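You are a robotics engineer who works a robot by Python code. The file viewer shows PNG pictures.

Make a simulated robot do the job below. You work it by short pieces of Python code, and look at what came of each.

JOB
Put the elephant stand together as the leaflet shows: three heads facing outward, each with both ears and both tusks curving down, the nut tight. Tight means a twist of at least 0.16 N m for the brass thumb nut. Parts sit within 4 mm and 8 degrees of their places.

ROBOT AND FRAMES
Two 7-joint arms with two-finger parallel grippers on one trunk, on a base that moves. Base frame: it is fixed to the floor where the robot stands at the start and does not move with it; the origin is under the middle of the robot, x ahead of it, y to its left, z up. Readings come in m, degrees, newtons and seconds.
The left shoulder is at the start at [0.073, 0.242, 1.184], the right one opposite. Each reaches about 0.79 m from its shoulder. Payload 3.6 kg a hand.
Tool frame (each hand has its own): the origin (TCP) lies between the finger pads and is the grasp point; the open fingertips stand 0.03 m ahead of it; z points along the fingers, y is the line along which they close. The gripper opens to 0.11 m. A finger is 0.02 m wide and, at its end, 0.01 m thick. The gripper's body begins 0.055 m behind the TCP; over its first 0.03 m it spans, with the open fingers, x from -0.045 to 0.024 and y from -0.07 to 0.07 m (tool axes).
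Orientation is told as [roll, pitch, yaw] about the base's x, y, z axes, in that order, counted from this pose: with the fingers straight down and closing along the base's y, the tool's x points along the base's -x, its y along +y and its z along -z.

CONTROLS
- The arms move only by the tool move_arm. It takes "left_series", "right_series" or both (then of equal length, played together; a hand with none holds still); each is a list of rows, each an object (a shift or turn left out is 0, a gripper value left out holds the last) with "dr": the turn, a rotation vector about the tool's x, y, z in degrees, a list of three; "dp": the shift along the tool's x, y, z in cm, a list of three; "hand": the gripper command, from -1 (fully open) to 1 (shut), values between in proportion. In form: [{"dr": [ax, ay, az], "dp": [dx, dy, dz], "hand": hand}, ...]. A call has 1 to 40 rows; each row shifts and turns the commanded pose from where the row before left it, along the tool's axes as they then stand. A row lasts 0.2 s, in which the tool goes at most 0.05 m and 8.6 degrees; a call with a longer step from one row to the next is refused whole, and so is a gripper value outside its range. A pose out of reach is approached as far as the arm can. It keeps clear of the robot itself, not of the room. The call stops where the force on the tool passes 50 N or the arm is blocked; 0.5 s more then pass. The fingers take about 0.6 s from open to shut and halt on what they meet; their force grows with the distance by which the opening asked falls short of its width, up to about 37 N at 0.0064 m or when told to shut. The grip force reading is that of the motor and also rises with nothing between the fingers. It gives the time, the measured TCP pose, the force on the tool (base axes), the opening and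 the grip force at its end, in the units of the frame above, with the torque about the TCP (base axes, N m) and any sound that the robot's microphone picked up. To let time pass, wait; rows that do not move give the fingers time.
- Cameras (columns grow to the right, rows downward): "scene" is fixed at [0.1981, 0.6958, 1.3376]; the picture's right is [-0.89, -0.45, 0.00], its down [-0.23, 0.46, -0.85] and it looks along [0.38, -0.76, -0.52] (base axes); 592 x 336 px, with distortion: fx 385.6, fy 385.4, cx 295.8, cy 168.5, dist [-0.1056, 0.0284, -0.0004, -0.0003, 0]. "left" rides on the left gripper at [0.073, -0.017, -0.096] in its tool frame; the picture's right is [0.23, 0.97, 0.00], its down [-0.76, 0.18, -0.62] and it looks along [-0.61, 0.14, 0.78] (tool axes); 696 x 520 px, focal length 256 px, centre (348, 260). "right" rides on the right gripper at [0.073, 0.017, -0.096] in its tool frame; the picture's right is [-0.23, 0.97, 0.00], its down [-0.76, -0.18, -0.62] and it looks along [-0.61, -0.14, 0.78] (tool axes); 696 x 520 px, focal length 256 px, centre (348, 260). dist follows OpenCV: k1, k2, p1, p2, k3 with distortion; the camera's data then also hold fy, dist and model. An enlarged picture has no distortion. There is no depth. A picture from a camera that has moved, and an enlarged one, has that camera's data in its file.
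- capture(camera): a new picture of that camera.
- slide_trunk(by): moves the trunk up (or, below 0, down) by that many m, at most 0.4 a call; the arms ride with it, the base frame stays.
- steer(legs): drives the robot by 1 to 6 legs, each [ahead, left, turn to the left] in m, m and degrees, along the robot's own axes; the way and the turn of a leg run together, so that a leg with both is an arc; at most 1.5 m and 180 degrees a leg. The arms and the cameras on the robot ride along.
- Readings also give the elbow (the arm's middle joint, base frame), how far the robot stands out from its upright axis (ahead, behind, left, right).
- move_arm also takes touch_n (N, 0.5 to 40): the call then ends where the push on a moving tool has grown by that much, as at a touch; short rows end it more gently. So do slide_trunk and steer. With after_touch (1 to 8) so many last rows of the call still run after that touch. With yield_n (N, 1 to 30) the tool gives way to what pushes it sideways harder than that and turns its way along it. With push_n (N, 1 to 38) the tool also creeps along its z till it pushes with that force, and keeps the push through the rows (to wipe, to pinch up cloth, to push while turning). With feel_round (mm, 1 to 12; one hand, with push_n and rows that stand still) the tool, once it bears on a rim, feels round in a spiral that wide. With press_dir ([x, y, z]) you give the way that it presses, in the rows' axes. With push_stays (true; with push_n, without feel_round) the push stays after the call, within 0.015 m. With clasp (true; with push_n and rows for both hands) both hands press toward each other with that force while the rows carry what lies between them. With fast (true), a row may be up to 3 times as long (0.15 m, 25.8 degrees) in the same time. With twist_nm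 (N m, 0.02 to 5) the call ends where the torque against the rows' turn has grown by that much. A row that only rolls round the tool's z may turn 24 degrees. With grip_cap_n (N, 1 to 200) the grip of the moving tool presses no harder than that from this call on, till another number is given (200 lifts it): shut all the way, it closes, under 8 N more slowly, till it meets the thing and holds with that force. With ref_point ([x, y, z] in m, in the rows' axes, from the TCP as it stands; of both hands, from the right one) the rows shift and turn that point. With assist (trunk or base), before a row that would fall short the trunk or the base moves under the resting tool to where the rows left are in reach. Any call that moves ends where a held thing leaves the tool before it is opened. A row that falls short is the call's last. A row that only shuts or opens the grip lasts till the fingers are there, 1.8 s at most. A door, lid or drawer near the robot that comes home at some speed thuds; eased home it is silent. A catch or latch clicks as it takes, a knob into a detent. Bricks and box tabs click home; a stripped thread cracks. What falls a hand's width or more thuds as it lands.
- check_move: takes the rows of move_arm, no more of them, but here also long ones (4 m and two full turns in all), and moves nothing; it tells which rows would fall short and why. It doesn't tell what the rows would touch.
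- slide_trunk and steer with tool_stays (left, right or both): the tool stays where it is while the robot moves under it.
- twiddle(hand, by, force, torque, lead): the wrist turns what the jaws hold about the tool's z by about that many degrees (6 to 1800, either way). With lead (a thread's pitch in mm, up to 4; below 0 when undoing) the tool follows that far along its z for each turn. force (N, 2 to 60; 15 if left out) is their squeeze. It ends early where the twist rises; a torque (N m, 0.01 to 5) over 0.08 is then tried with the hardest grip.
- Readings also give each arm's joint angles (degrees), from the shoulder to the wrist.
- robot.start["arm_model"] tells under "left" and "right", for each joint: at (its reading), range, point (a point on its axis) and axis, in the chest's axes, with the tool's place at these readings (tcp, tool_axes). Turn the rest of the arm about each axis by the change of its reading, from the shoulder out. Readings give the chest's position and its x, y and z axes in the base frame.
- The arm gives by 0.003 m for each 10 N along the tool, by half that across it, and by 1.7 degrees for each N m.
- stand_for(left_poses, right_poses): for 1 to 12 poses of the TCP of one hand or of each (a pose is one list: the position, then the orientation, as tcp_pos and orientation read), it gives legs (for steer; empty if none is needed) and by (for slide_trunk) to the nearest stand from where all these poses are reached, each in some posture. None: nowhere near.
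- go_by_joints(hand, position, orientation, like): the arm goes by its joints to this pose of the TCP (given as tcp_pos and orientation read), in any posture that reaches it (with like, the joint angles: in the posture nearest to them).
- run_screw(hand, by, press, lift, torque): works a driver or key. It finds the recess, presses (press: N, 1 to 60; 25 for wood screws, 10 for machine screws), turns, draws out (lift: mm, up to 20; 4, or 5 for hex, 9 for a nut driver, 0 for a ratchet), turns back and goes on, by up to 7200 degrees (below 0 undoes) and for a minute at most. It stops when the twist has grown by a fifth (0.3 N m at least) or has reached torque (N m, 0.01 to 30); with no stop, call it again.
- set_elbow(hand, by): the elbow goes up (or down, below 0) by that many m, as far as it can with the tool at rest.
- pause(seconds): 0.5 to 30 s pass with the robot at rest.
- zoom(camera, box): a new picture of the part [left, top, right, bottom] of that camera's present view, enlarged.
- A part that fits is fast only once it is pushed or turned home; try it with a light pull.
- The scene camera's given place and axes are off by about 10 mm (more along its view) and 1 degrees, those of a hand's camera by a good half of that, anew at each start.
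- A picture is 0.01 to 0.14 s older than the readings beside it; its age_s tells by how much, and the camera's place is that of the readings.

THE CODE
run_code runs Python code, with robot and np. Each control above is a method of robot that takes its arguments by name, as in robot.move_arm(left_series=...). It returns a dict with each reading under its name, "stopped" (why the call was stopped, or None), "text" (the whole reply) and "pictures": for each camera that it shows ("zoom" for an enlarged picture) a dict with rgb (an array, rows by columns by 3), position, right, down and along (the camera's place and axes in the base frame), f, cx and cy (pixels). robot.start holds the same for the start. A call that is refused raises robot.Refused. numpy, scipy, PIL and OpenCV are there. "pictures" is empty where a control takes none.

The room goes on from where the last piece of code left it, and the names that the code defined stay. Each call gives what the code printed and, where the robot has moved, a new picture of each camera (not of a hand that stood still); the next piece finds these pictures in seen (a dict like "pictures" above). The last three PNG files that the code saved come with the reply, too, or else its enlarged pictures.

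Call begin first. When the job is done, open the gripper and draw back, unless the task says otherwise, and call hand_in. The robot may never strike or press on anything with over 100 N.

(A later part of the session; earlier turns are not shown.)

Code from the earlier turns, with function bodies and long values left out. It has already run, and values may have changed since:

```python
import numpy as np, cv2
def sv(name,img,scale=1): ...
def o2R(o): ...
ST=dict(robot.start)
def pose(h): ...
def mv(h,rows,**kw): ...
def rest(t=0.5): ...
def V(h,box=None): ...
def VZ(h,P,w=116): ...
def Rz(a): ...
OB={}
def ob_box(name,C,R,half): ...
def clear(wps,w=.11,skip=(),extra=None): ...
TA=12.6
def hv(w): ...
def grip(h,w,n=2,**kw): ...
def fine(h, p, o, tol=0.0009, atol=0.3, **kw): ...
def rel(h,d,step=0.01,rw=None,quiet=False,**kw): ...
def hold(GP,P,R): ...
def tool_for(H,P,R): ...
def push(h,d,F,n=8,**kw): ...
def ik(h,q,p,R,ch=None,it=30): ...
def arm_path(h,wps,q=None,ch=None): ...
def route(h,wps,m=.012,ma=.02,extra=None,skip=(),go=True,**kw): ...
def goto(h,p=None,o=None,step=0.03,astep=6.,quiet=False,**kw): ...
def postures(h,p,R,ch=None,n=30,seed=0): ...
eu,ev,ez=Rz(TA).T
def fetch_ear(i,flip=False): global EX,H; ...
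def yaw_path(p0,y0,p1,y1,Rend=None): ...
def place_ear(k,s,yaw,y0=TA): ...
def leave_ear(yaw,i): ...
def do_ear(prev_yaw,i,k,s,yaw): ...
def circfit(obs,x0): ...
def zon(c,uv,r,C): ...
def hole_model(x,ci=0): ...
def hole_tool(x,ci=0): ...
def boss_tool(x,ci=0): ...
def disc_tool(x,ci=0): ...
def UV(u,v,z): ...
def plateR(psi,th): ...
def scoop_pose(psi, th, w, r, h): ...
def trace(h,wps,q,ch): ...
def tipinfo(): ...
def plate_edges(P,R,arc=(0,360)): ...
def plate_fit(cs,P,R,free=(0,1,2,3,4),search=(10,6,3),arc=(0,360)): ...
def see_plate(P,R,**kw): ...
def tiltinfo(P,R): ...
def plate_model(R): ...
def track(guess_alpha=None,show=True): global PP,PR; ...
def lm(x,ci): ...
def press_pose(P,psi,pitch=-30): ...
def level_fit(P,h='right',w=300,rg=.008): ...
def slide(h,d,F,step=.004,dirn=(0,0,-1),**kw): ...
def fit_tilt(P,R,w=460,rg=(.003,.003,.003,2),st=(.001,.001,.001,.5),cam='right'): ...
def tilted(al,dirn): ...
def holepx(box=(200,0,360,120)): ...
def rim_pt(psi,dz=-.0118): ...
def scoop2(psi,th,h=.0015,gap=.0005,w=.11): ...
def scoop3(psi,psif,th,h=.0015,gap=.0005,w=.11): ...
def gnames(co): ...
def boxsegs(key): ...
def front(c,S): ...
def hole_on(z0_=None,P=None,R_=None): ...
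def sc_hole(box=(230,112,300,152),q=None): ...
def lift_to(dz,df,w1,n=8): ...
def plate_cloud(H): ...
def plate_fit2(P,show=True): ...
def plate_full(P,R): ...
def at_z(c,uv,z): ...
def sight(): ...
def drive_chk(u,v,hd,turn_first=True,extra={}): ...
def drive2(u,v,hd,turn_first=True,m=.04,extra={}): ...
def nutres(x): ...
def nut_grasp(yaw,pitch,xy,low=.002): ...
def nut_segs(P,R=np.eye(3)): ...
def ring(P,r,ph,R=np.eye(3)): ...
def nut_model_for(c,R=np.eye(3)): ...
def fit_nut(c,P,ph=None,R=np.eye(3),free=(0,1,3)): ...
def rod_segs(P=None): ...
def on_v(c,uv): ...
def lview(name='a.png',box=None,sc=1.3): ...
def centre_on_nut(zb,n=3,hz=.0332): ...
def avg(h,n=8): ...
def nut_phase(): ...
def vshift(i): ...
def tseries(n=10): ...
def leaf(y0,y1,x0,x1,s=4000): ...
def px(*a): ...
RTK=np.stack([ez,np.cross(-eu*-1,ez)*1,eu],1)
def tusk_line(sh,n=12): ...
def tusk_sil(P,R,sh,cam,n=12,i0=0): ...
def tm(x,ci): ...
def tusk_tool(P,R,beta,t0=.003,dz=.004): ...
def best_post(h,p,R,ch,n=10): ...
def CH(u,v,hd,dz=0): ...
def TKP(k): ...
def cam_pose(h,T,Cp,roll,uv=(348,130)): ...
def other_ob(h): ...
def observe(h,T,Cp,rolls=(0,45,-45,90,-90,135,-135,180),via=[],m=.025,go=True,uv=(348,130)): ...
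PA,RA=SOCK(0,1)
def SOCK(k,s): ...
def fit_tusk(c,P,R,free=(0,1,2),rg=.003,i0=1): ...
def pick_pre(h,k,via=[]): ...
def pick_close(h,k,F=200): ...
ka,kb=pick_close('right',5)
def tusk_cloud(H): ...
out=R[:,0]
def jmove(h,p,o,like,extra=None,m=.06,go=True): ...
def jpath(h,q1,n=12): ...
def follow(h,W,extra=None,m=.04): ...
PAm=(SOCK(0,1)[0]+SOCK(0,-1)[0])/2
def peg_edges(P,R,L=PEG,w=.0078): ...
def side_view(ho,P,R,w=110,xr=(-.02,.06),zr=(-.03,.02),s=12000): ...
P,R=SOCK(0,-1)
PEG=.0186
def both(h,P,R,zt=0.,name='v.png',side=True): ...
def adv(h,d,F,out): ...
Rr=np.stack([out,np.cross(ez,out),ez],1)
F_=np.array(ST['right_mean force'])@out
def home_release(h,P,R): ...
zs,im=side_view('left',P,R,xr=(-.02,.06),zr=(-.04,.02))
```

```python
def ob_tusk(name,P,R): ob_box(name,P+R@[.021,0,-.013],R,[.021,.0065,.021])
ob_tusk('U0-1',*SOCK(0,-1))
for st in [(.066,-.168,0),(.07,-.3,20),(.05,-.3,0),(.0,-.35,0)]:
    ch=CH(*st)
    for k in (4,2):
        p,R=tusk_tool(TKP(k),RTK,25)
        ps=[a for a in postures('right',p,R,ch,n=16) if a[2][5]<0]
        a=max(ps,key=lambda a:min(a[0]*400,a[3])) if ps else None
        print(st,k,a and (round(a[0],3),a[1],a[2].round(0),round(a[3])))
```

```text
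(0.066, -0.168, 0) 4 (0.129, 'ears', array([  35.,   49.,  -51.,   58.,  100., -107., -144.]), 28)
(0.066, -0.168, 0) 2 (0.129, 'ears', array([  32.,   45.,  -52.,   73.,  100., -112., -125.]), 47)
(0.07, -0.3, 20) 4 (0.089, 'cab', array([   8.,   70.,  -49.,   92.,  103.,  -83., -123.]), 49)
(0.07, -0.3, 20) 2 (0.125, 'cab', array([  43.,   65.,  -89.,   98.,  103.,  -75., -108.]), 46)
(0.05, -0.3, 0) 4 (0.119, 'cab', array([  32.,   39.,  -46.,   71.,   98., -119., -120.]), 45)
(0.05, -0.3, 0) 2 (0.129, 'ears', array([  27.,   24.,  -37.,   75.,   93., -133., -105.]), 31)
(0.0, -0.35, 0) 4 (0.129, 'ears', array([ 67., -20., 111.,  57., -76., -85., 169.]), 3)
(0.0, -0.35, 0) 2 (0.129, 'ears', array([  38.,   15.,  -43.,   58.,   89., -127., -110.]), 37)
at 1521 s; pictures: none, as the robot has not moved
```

```python
def pick_pre(h,k,via=[]):
    P=TKP(k);p,R=tusk_tool(P,RTK,25,t0=.0035)
    grip(h,.03,grip_cap_n=200)
    route(h,via+[(p+ez*.065,R)],m=.012);route(h,[(p+ez*.02,R)],m=.008,skip=(f'K{k}',),step=.01,touch_n=4)
    fine(h,p+ez*.008,R,tol=.0008);rest(.5)
    c=VZ(h,P+RTK@[.018,0,-.008],150);x,im=fit_tusk(c,P,RTK,free=(1,2));print('tusk offset',(x[:3]*1000).round(1))
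    P2=P+RTK@np.r_[0,x[1],x[2]*.5];p2,_=tusk_tool(P2,RTK,25,t0=.0035);d=p2-c['tcp'][0];print('d',(d*1000).round(1))
    rel(h,d,step=.003,quiet=True);rest(.5)
    for i in range(2):
        c=VZ(h,P+RTK@[.018,0,-.008],150);x,im2=fit_tusk(c,P,RTK,free=(1,2));pp,RR=c['tcp'];H_=hold((pp,RR),P+RTK@np.r_[0,x[1:3]],RTK);print('tusk in tool',(H_[0]*1000).round(1),'nominal',(hold((p,R),P,RTK)[0]*1000).round(1),ST[h+'_wrist_force'])
        if abs(H_[0][1])<.0006 or i: break
        rel(h,RR[:,1]*H_[0][1],quiet=True);rest(.5)
    H_[0][1]=0
    return H_,np.hstack([im,im2])
p,R=pose('right')
route('right',[(p+out*.02+ez*.03,R),(UV(.28,-.38,1.03),[0,35,TA+165]),(UV(.22,-.48,1.03),[0,10,TA+155])])
pl,Rl=pose('left')
route('left',[(pl+ev*.03+ez*.06,Rl),(UV(.44,.06,1.18),[0,30,TA+80])])
drive2(.06,-.2,TA,turn_first=False)
HT,im=pick_pre('right',4);sv('k.png',im)
```

```text
right at [ 0.3199 -0.4213  1.0325] [0.3, 10.2, 167.7] q [61.6, 68.2, -72.5, 126.0, 94.8, -97.8, -93.2] arm plate 0.313 hand {'U0-1': 0.018, 'H0': 0.055, 'T0': 0.07, 'S0': 0.081}
left at [0.4153 0.1564 1.1823] [0.0, 29.9, 92.6] q [73.0, 85.2, -61.5, 128.2, -95.0, 85.6, -58.3] arm shelf 0.197 hand {'E0-1': 0.102, 'plate': 0.115, 'U0-1': 0.122, 'H0': 0.124}
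{'lhand plate': 0.107, 'rhand plate': 0.124, 'lhand nut': 0.128, 'lhand rod': 0.142}
robot 0.1025 -0.1847 12.3 uv [ 0.0597 -0.2026] None [0.461, 0.305, 0.618, 0.59]
right p [ 0.5414 -0.3951  1.0317] o [0.4, 10.1, -167.3] F [-0.8, 0.2, -0.5] T [0.01, 0.01, 0.04] w 0.0302 g 0.1 stop: None
right at [ 0.5438 -0.5441  0.8866] [-0.2, -25.0, -167.5] q [52.6, 59.4, -77.7, 76.2, 115.6, -105.0, -131.0] arm cab 0.138 hand {'K4': 0.027, 'K3': 0.031, 'K2': 0.066, 'tusks': 0.068}
right at [ 0.544  -0.5449  0.8395] [-0.2, -25.0, -167.4] q [48.7, 53.7, -77.0, 66.6, 111.1, -99.5, -137.5] arm cab 0.134 hand {'K3': 0.013, 'tusks': 0.023, 'table': 0.049, 'ears': 0.051}
fine err mm [0.9517 0.9205 0.3119] deg [0.   0.09 0.08]
tusk offset [ 0.  -0.1  0.7]
d [-0.7 -1.  -7.7]
tusk in tool [ 7.7  0.  35.1] nominal [ 6.9 -0.  35.3] [-0.2, -0.6, 0.1]
at 1543 s; pictures: scene, right, left, k.png
```

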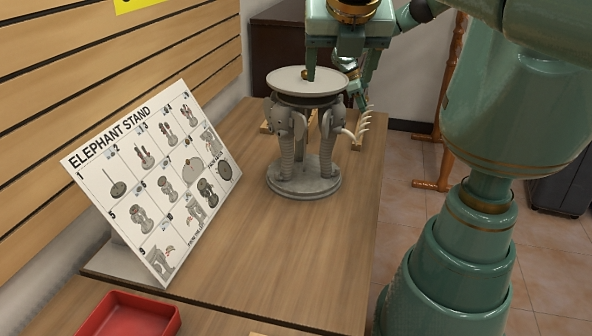

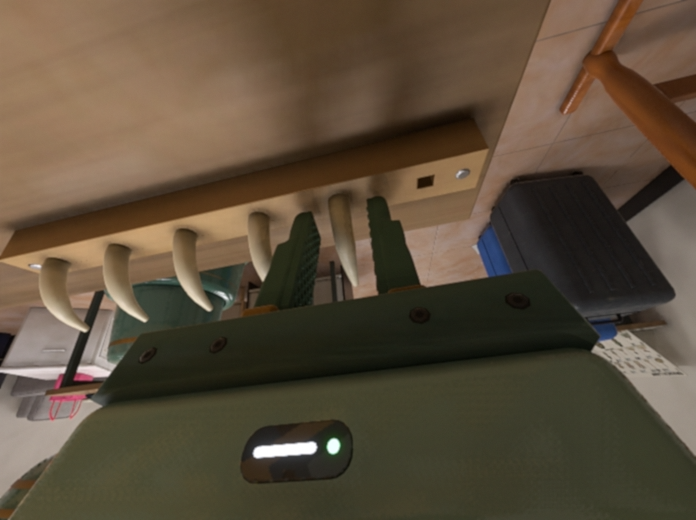

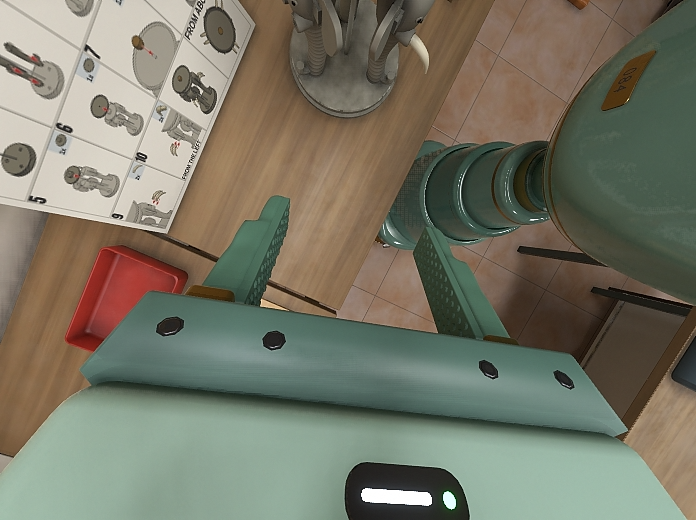

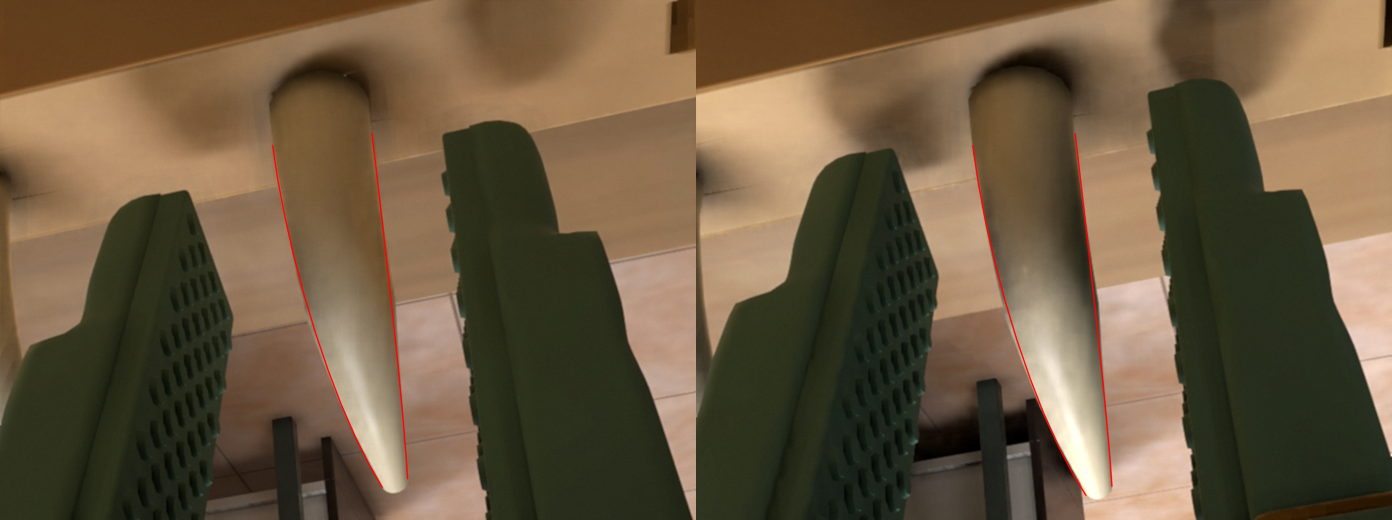

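```python
kb0=kb
ka,kb=pick_close('right',4);tc=tusk_cloud(HT)
sv('k.png',np.clip(np.hstack([kb0['rgb'],kb['rgb']])*1.4,0,255).astype(np.uint8))
p,R=pose('right')
route('right',[(p+ez*.06,R),(UV(.43,-.52,1.04),[0,10,TA+180])],extra=tc,m=.008)
drive2(0,-.05,TA-25,turn_first=False,extra={'right':tc})
P,R=SOCK(0,1);out=R[:,0];pI,RI=tool_for(HT,P,R)
wI=[(UV(.28,-.38,1.03),[0,35,TA+165]),(pI+out*.09+ez*.03,RI),(pI+out*.07,RI)]
other_ob('right');route('right',wI,extra=tc,go=False);OB.pop('other')
```

```text
right p [ 0.544  -0.546   0.8202] o [0.0, -25.2, -167.3] F [-0.1, 0.1, -0.2] T [0.01, 0.0, 0.0] w 0.0117 g 36.5 stop: None
right p [ 0.5439 -0.5457  0.8237] o [0.0, -25.2, -167.3] F [0.1, 1.0, 0.7] T [0.04, 0.01, 0.0] w 0.0117 g 37.7 stop: None
right p [ 0.5444 -0.5446  0.8503] o [0.0, -25.2, -167.3] F [0.8, -0.4, -0.3] T [-0.01, 0.01, -0.02] w 0.0117 g 37.0 stop: None
right at [ 0.5332 -0.413   1.0415] [-0.1, 10.1, -167.2] q [60.7, 72.5, -70.7, 128.1, 96.0, -96.5, -95.8] arm plate 0.243 hand {'tusks': 0.013, 'K3': 0.025, 'table': 0.038, 'ears': 0.06}
{'rhand E01': 0.079, 'rhand plate': 0.08, 'rhand E1-1': 0.09, 'rhand disc': 0.112}
robot 0.0141 -0.0502 -12.7 uv [ 0.0028 -0.0521] None [0.45, 0.319, 0.619, 0.6]
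{'U0-1': 0.026, 'H0': 0.048, 'T0': 0.064, 'S0': 0.075} ({'U0-1': 0.205, 'H0': 0.228, 'plate': 0.232}, array([ 38.,  27., -97., 115.,  -8., -89., -66.]), np.float64(0.0)) every row is in reach
at 1555 s; pictures: scene, right, left, k.png
```

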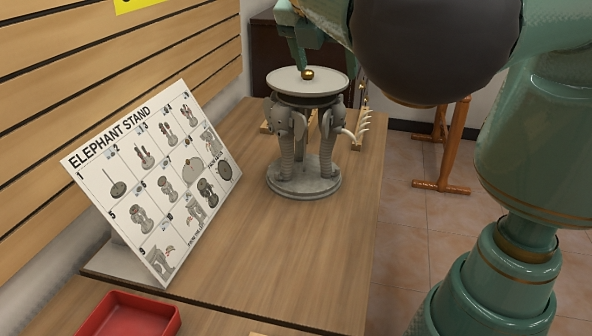

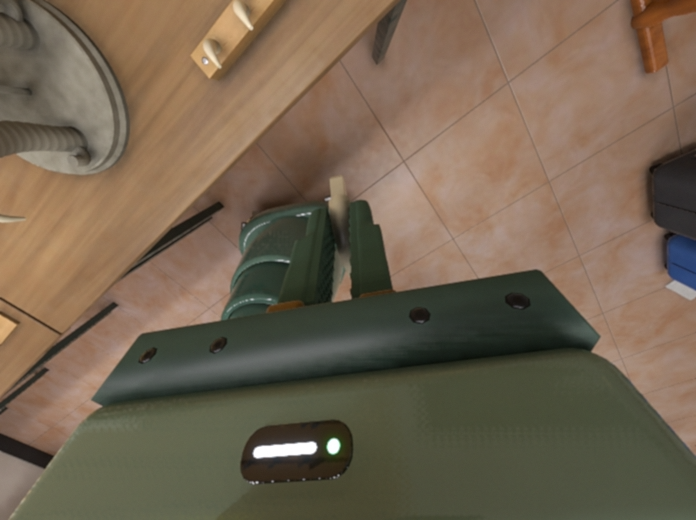

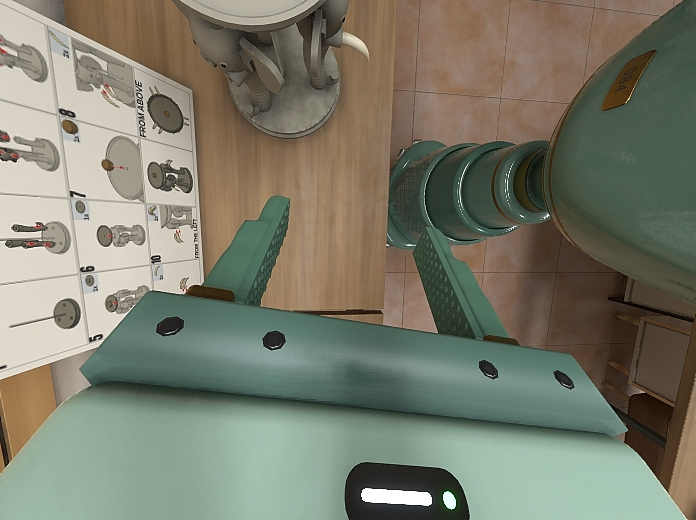

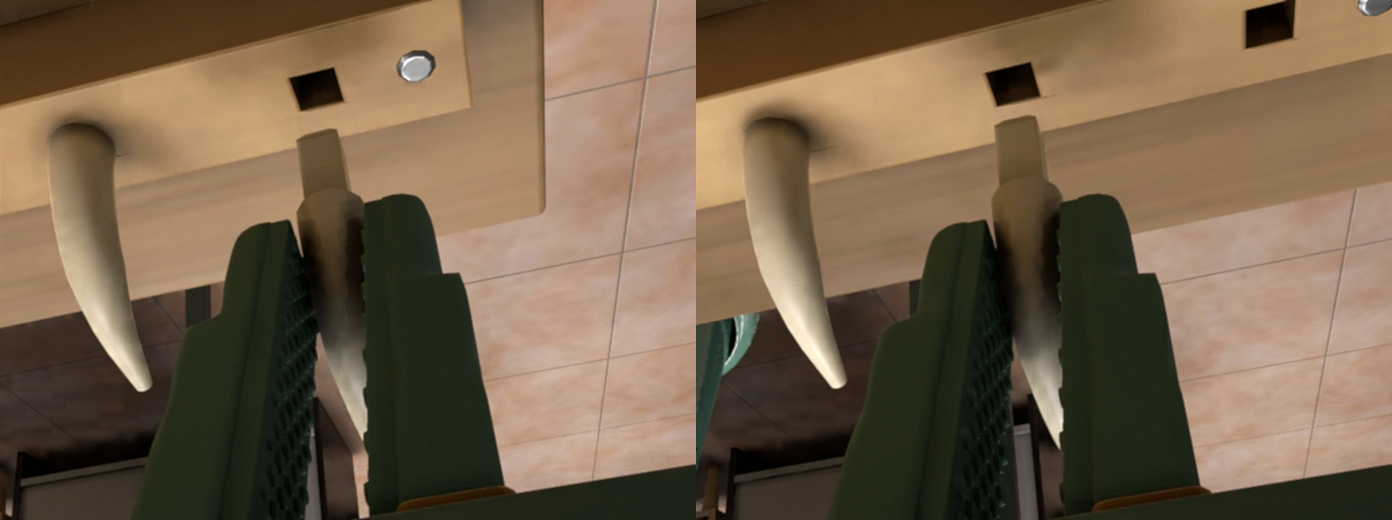

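```python
route('right',wI,extra=tc)
b=observe('left',P+out*.015,P-RA[:,1]*.30+out*.02+ez*.115,via=[],rolls=(-90,-45,-70,-110))
print(clear([(pI+out*.07,RI),(pI,RI)],.021,skip=('H0',)))
goto('right',pI+out*(PEG+.012),RI,step=.006,touch_n=3,quiet=True)
fine('right',pI+out*(PEG+.005)+ez*.0008,RI,tol=.001)
c=both('right',P,R,.001)
```

```text
right at [ 0.3601 -0.1453  0.9405] [-0.4, 65.0, -174.2] q [37.4, 26.9, -96.4, 115.6, -8.0, -89.1, -66.1] arm U0-1 0.208 hand {'U0-1': 0.026, 'H0': 0.048, 'T0': 0.064, 'S0': 0.075}
[(np.float64(0.065), -45), (np.float64(0.045), -70), (np.float64(0.032), -90), (np.float64(0.028), -110)]
left at [0.3766 0.0623 0.9838] [69.1, 45.7, -178.5] q [8.2, 70.7, -54.2, 118.3, 4.2, 19.1, -110.6] arm shelf 0.145 hand {'other': 0.091, 'E0-1': 0.102, 'E21': 0.11, 'plate': 0.122}
{'U0-1': 0.003, 'T0': 0.016, 'E01': 0.028, 'S0': 0.03}
fine err mm [ 0.4852 -0.7763 -0.8268] deg [ 0.02 -0.07 -0.3 ]
at 1568 s; pictures: scene, right, left, v.png
```

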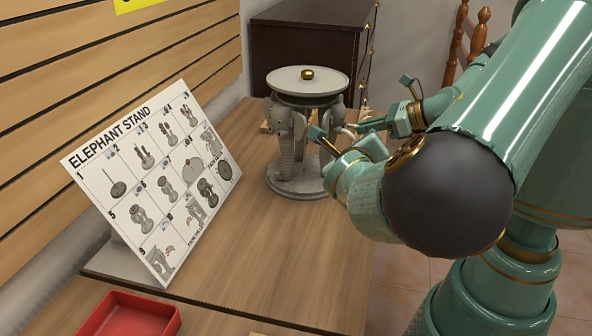

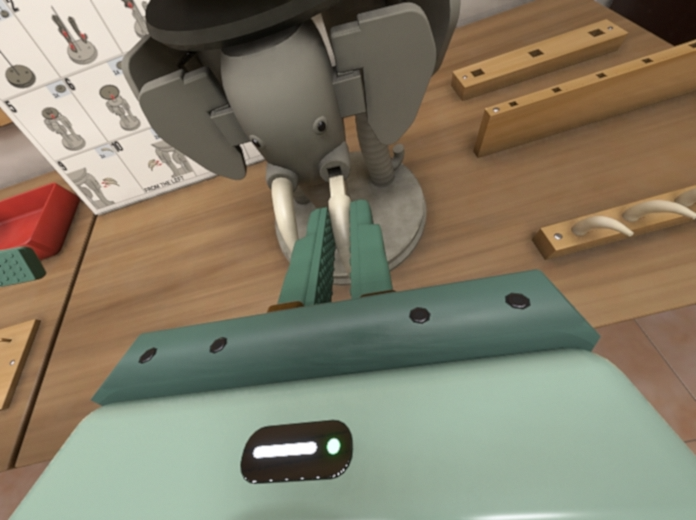

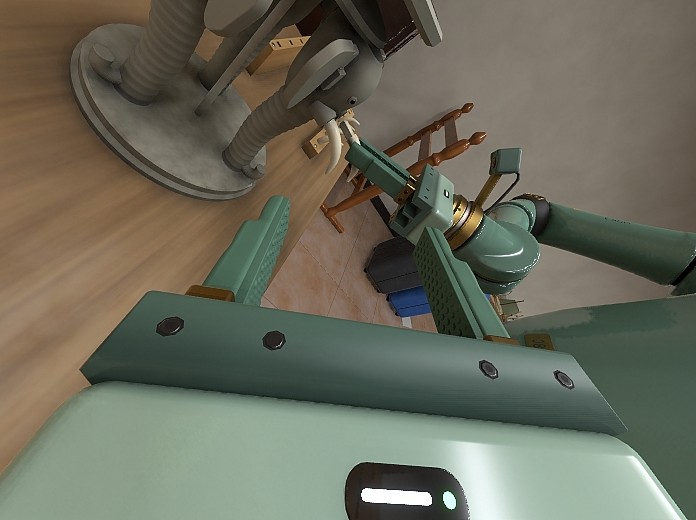

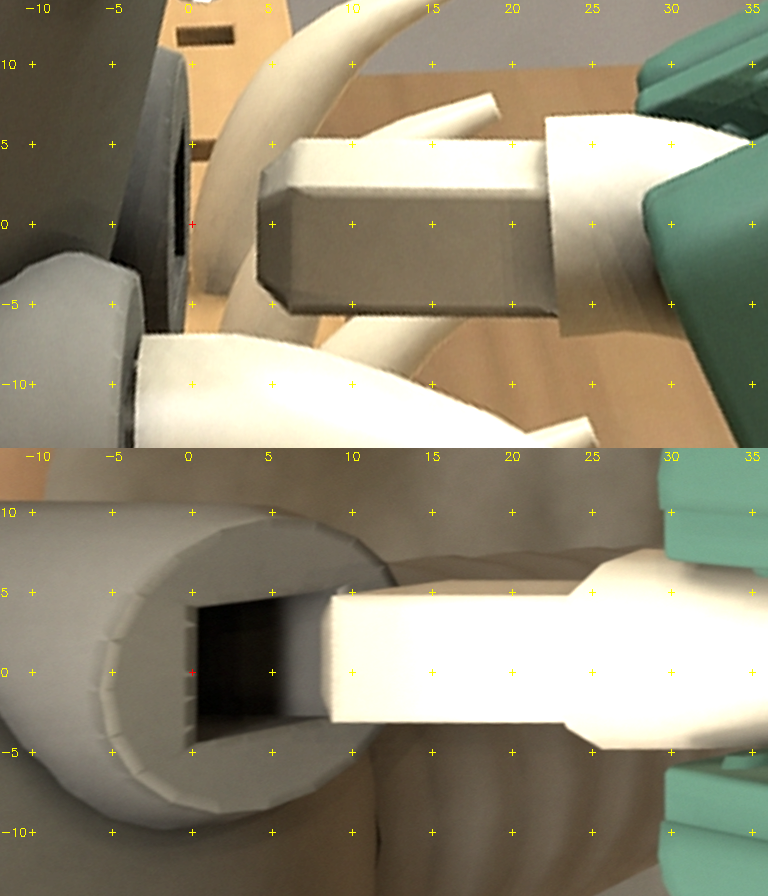

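```python
def insert(h,P,R,dist,F=4):
    out=R[:,0];Rr=np.stack([out,np.cross(ez,out),ez],1);p0=V(h)['tcp'][0]
    for i in range(7):
        left=dist-(p0-V(h)['tcp'][0])@out
        r=adv(h,min(.009,max(left+.002,.002)),F,out);f=np.array(ST[h+'_mean force'])@Rr
        left=dist-(p0-V(h)['tcp'][0])@out
        if r['stopped'] and f[0]>1.0: break
        if np.abs(f[1:]).max()>.9: rel(h,Rr@np.r_[0,np.clip(f[1:]*.0002,-.0005,.0005)],step=.001,quiet=True)
        if left<-.001: break
    print('left to go mm',round(left*1000,1));return left
rel('right',-R[:,1]*.0008+ez*.001-out*.002,step=.001,quiet=True)
c=both('right',P,R,.001,name='v0.png')
insert('right',P,R,.0027+PEG)
c=both('right',P,R,.001)
```

```text
moved [-8.   0.5  0.7] F(out,lat,up) [0.  0.4 1.3] T [-0.02  0.07  0.03]  []
moved [-10.4   0.4  -0.2] F(out,lat,up) [ 0.2 -0.8  1.2] T [-0.05  0.03  0.06]  []
moved [-1.7 -0.5  0.4] F(out,lat,up) [0.7 0.1 1.4] T [-0.01  0.04  0.  ] STOP []
moved [-0.   0.1  0. ] F(out,lat,up) [0.9 0.4 1.3] T [-0.01  0.02  0.02] STOP []
moved [-0.2  0.3 -0.3] F(out,lat,up) [ 1.5 -0.1 -0.2] T [-0.02 -0.05  0.02] STOP []
left to go mm 1.0
at 1583 s; pictures: scene, right, v0.png, v.png
```

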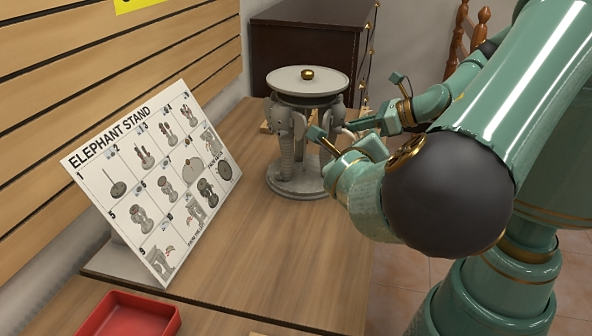

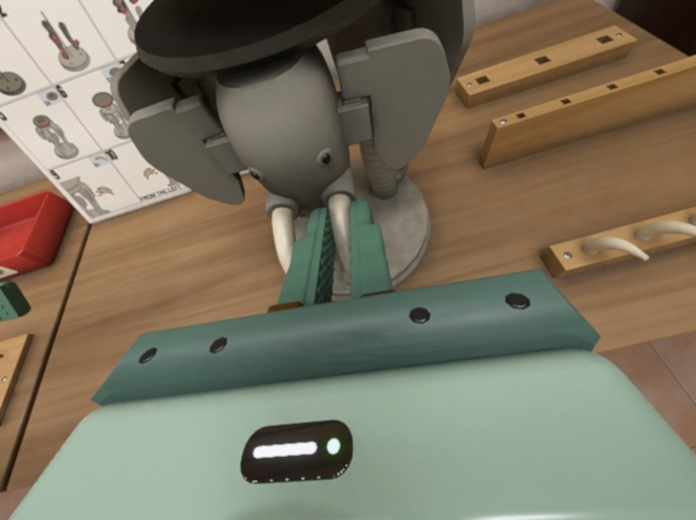

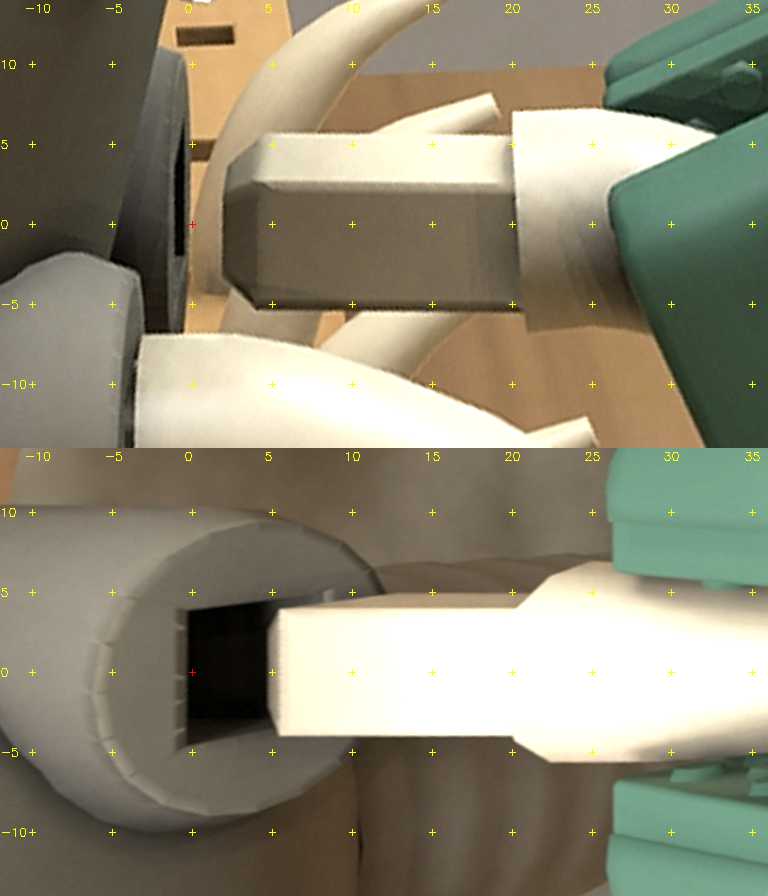

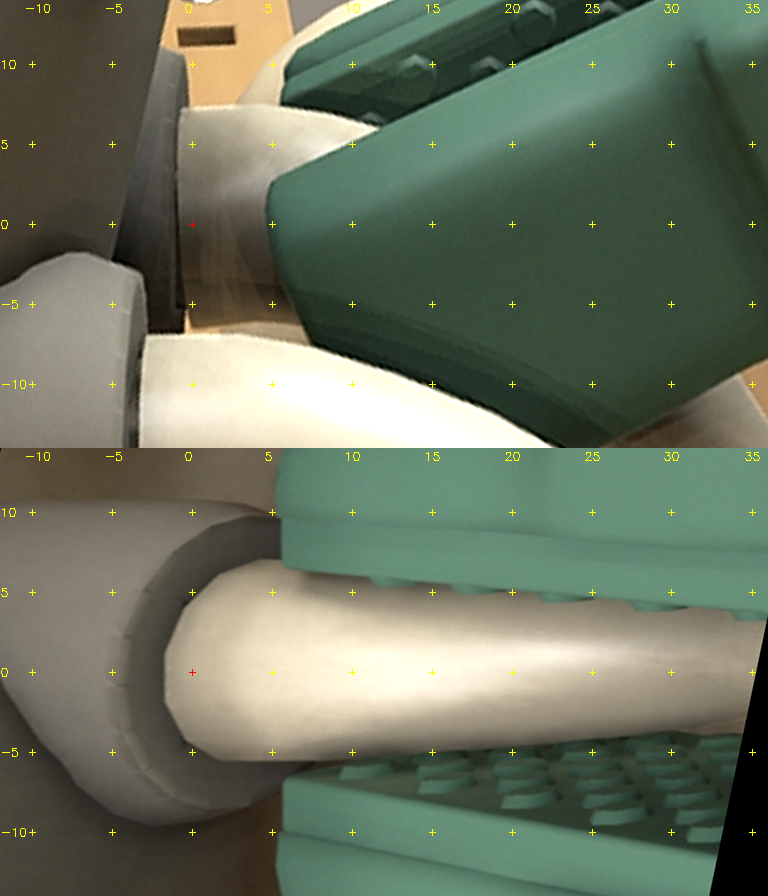

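```python
def home_release(h,P,R):
    out=R[:,0];Rr=np.stack([out,np.cross(ez,out),ez],1)
    push(h,-out,4,n=10);print('F',(np.array(ST[h+'_mean force'])@Rr).round(1))
    mv(h,[{'hand':1},{},{}],grip_cap_n=8)
    mv(h,[{'hand':hv(.0185)},{},{},{}],grip_cap_n=200);rest(.5);print('w',ST[h+'_gripper_width'])
    rel(h,out*.012,step=.003,quiet=True);rel(h,out*.045,step=.01,touch_n=3)
home_release('right',P,R);ob_tusk('U01',P,R)
zs,im=side_view('left',P,R,xr=(-.02,.06),zr=(-.05,.02),s=10000);sv('s.png',im)
sv('o.png',VZ('right',PAm+out*.01,140)['rgb'])
```

```text
push moved [ 0.1 -0.3  0.4] ['stops so far: 1, the hardest at 73 N']
right p [ 0.4295 -0.1368  0.9434] o [1.0, 64.7, -172.9] F [-3.1, -0.1, 1.4] T [0.02, 0.04, -0.03] w 0.0117 g 36.8 stop: None
F [ 3.5 -0.2  0. ]
w 0.0182
right p [ 0.3768 -0.1438  0.943 ] o [1.0, 64.8, -172.9] F [0.3, 0.3, -0.1] T [-0.02, 0.0, 0.01] w 0.0182 g 0.0 stop: None
at 1592 s; pictures: scene, right, s.png, o.png
```

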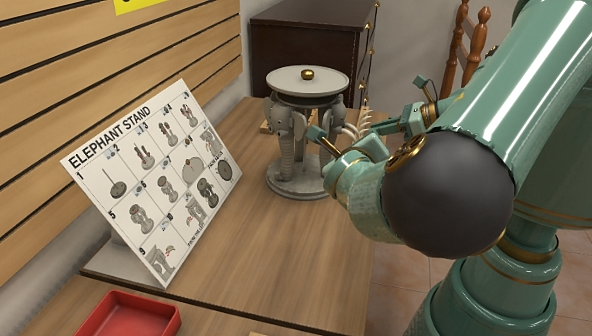

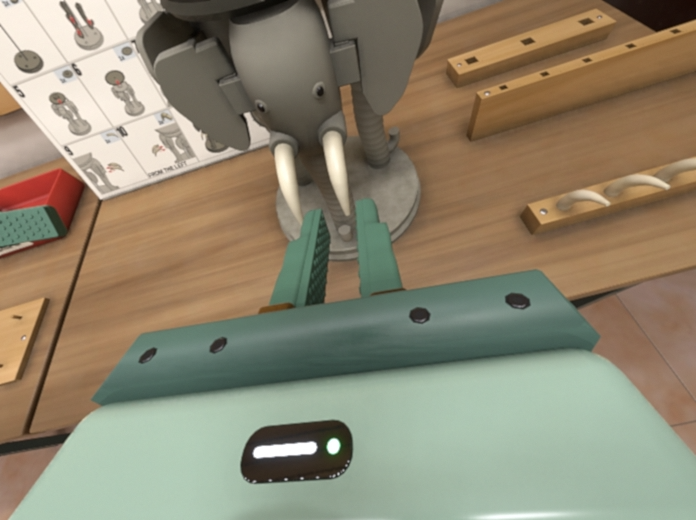

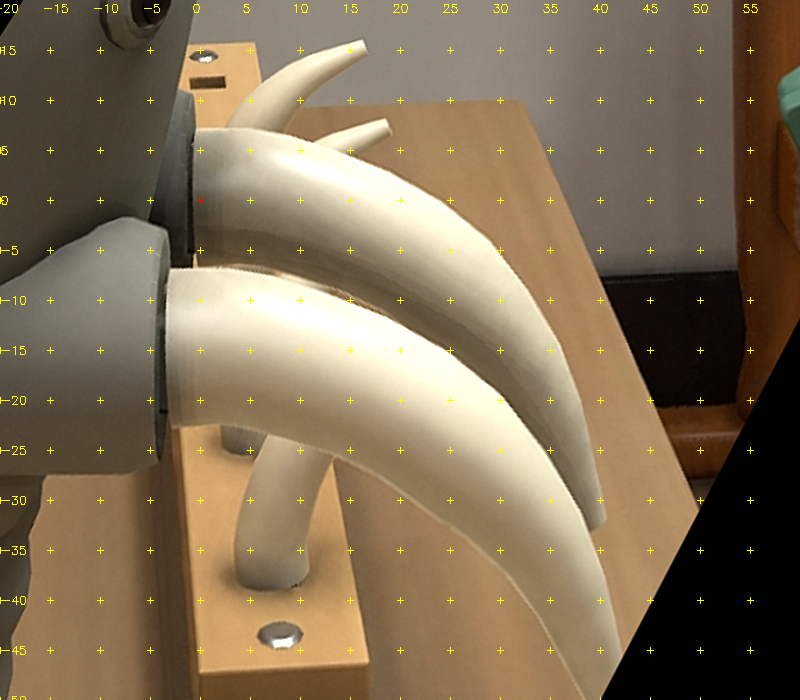

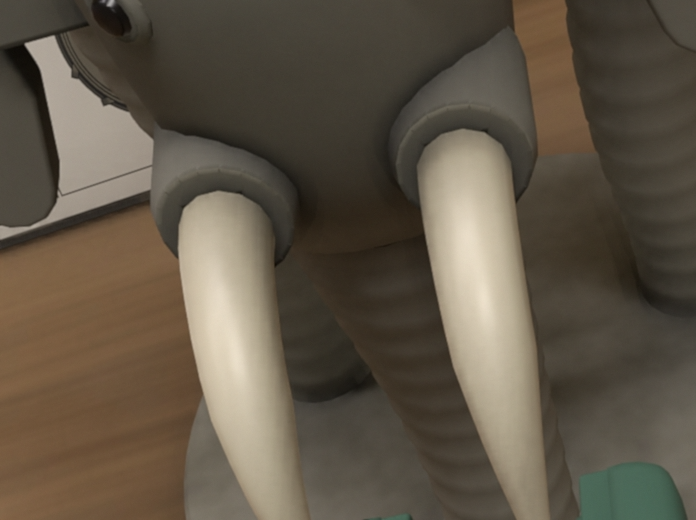

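```python
p,R=pose('right')
route('right',[(p+out*.03+ez*.03,R),(UV(.28,-.38,1.0),R)])
pl,Rl=pose('left')
route('left',[(pl+ev*.03+ez*.06,Rl),(UV(.42,.08,1.18),[0,30,TA+80])])
q1,e=ik('right',[86.5,90.9,-98.1,133.2,-136.7,76.3,25.7],UV(.18,-.54,1.06),o2R([0,15,168]),it=80);print(q1,e)
follow('right',jpath('right',q1))
print(drive_chk(.07,-.3,TA+20,True),drive_chk(.07,-.3,TA+20,False))
```

```text
right at [ 0.3568 -0.306   0.9988] [0.7, 65.1, -173.0] q [47.2, 59.2, -95.6, 132.0, -10.2, -69.0, -68.1] arm U01 0.285 hand {'U01': 0.016, 'U0-1': 0.019, 'H0': 0.053, 'T0': 0.069}
left at [0.3926 0.1694 1.179 ] [0.0, 30.1, 92.8] q [4.6, 124.2, -13.5, 132.4, -51.1, 47.5, -75.0] arm shelf 0.362 hand {'E0-1': 0.1, 'E21': 0.109, 'plate': 0.129, 'S0': 0.135}
[  87.0007   83.5471  -97.4101  128.8778 -134.2884   82.4005   24.8289] 1.8333099467979987e-05
right followed; err [-0.001 -0.003  0.001] 0.1 [119.5, 83.0, -130.3, 129.4, -131.0, 78.6, 26.7]
{'rhand plate': -0.011, 'rhand disc': 0.018, 'rhand boss': 0.023, 'rhand H0': 0.031} {'lhand nut': 0.087, 'lhand rod': 0.098, 'lhand plate': 0.103, 'rhand cab': 0.108}
at 1605 s; pictures: scene, right, left
```

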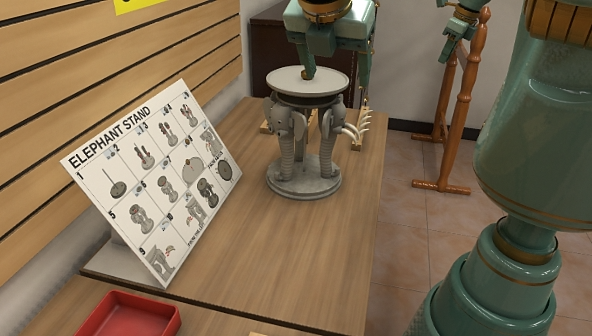

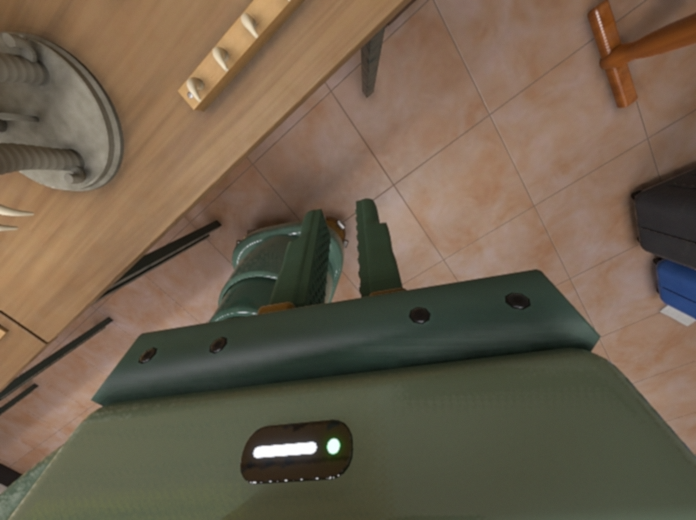

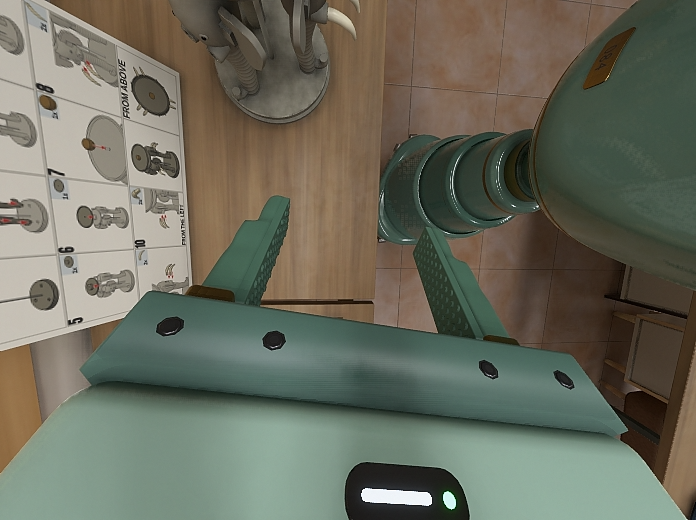

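```python
drive2(.07,-.3,TA+20,turn_first=False)
rest(.5);print(Rz(-TA)@pose('right')[0],ST['right_orientation'],Rz(-TA)@pose('left')[0],ST['left_orientation'])
HT,im=pick_pre('right',3,via=[(UV(.46,-.56,1.0),[0,-10,TA+180])]);sv('k.png',im)
```

```text
{'lhand nut': 0.087, 'lhand rod': 0.098, 'lhand plate': 0.103, 'rhand cab': 0.108}
robot 0.1356 -0.2793 33.4 uv [ 0.0714 -0.3022] None [0.437, 0.308, 0.579, 0.618]
[ 0.5445 -0.513   1.0611] [0.0, 15.1, -145.6] [0.2598 0.0915 1.1789] [0.2, 30.1, 139.3]
right p [ 0.6436 -0.382   1.0607] o [0.0, 15.1, -145.7] F [-0.1, 0.1, 1.0] T [-0.01, 0.02, -0.02] w 0.03 g 0.1 stop: None
right at [ 0.5325 -0.4971  0.8833] [-0.2, -25.1, -167.2] q [81.4, 77.0, -128.1, 108.1, -106.8, 69.7, 27.3] arm cab 0.146 hand {'K3': 0.027, 'K2': 0.032, 'tusks': 0.068, 'K1': 0.073}
right at [ 0.5358 -0.4939  0.8406] [0.4, -25.1, -167.9] q [74.0, 70.4, -127.2, 100.5, -102.7, 62.0, 28.7] arm cab 0.137 hand {'K2': 0.014, 'tusks': 0.023, 'table': 0.049, 'ears': 0.051}
fine err mm [ 0.1663 -0.7999 -0.3876] deg [ 0.28 -0.41  0.09]
tusk offset [0.  1.5 0.6]
d [ 0.2 -1.4 -7.5]
tusk in tool [ 6.5 -1.2 36.9] nominal [ 6.9  0.  35.3] [-0.1, 0.5, 0.1]
tusk in tool [ 8.1  0.2 34.6] nominal [ 6.9  0.  35.3] [-0.1, -0.6, 0.3]
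at 1622 s; pictures: scene, right, left, k.png
```

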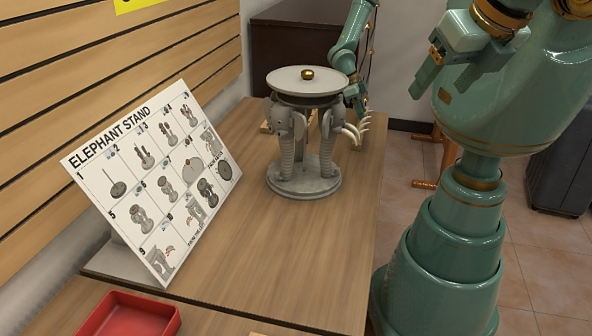

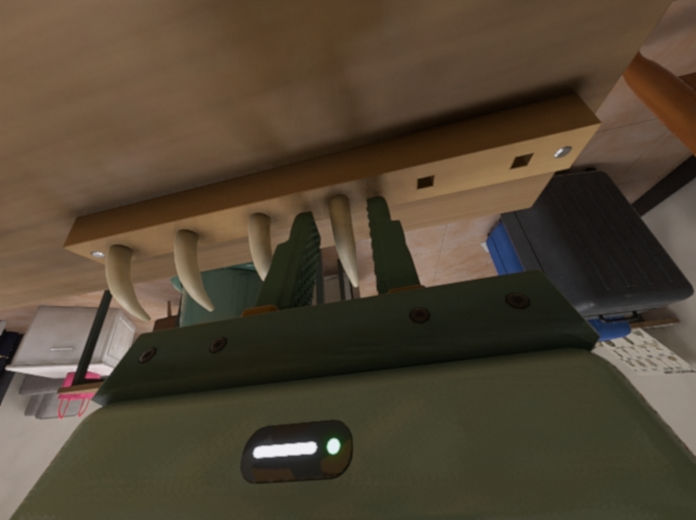

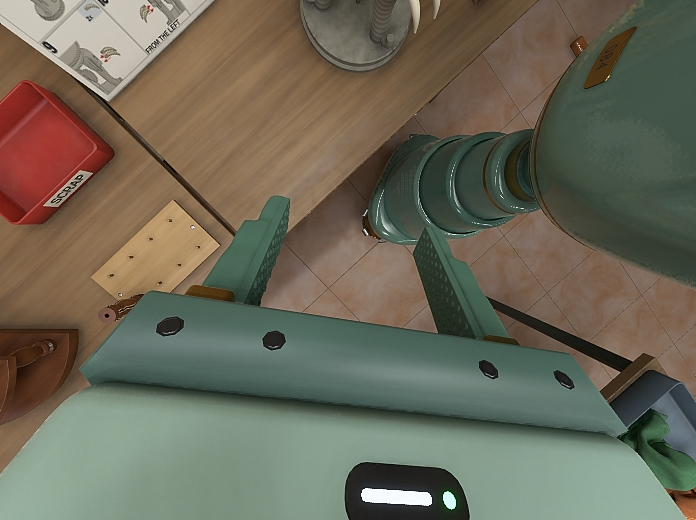

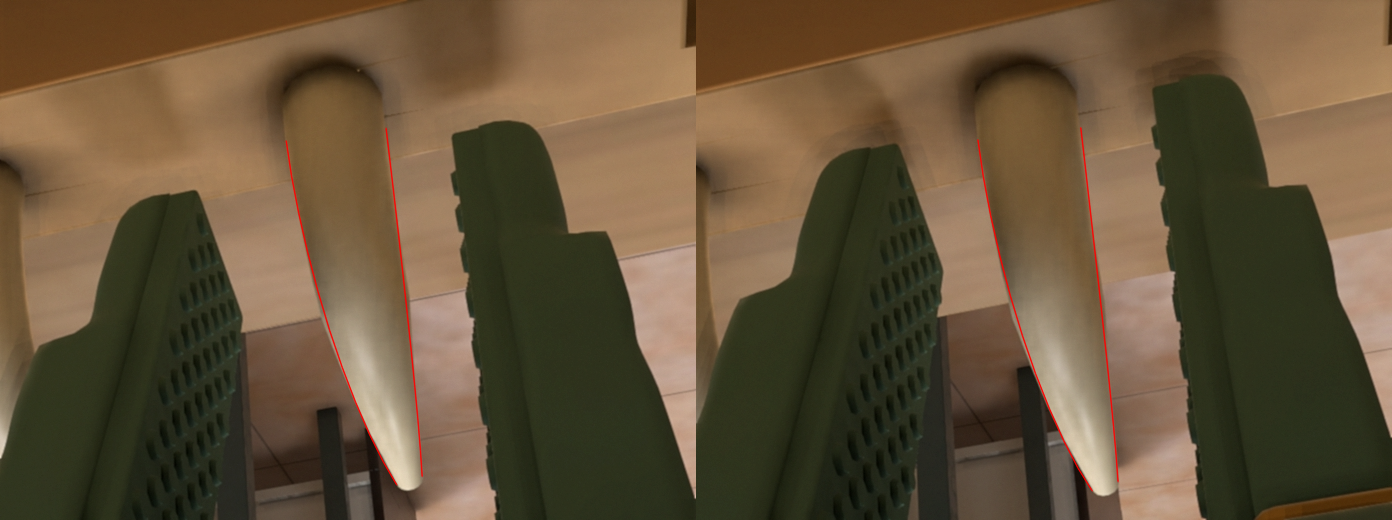

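```python
kb1=kb
ka,kb=pick_close('right',3);tc=tusk_cloud(HT)
sv('k.png',np.clip(np.hstack([kb1['rgb'],kb['rgb']])*1.4,0,255).astype(np.uint8))
p,R=pose('right');P,R_=SOCK(1,1);out=R_[:,0];pI,RI=tool_for(HT,P,R_)
wB=[(p+ez*.07,R),(UV(.53,-.54,.99),[0,15,TA+240]),(pI+out*.09+ez*.02,RI),(pI+out*.06,RI)]
route('right',wB,extra=tc,go=False)
print(arm_path('right',wB+[(pI,RI)]))
```

```text
right p [ 0.5334 -0.4961  0.8203] o [-0.1, -25.3, -167.7] F [-0.9, 0.4, 0.9] T [0.01, 0.03, -0.02] w 0.0114 g 37.0 stop: None
right p [ 0.5325 -0.4961  0.8254] o [-0.1, -25.1, -167.6] F [0.9, -0.8, -0.7] T [0.03, -0.04, 0.02] w 0.0114 g 36.7 stop: None
right p [ 0.5321 -0.4955  0.8509] o [-0.1, -25.4, -167.7] F [0.0, -0.4, 0.6] T [0.0, 0.01, -0.01] w 0.0114 g 37.1 stop: None
{'tusks': 0.013, 'K2': 0.024, 'H1': 0.038, 'table': 0.039} ({'wall': 0.139, 'cab': 0.143, 'ears': 0.181}, array([  66.,   44., -101.,   47.,  -42.,   90., -149.]), np.float64(0.0002)) every row is in reach
({'wall': 0.139, 'cab': 0.143, 'H1': 0.158}, array([  66.,   44.,  -99.,   59.,  -39.,   76., -140.]), np.float64(0.0002))
at 1630 s; pictures: scene, right, k.png
```

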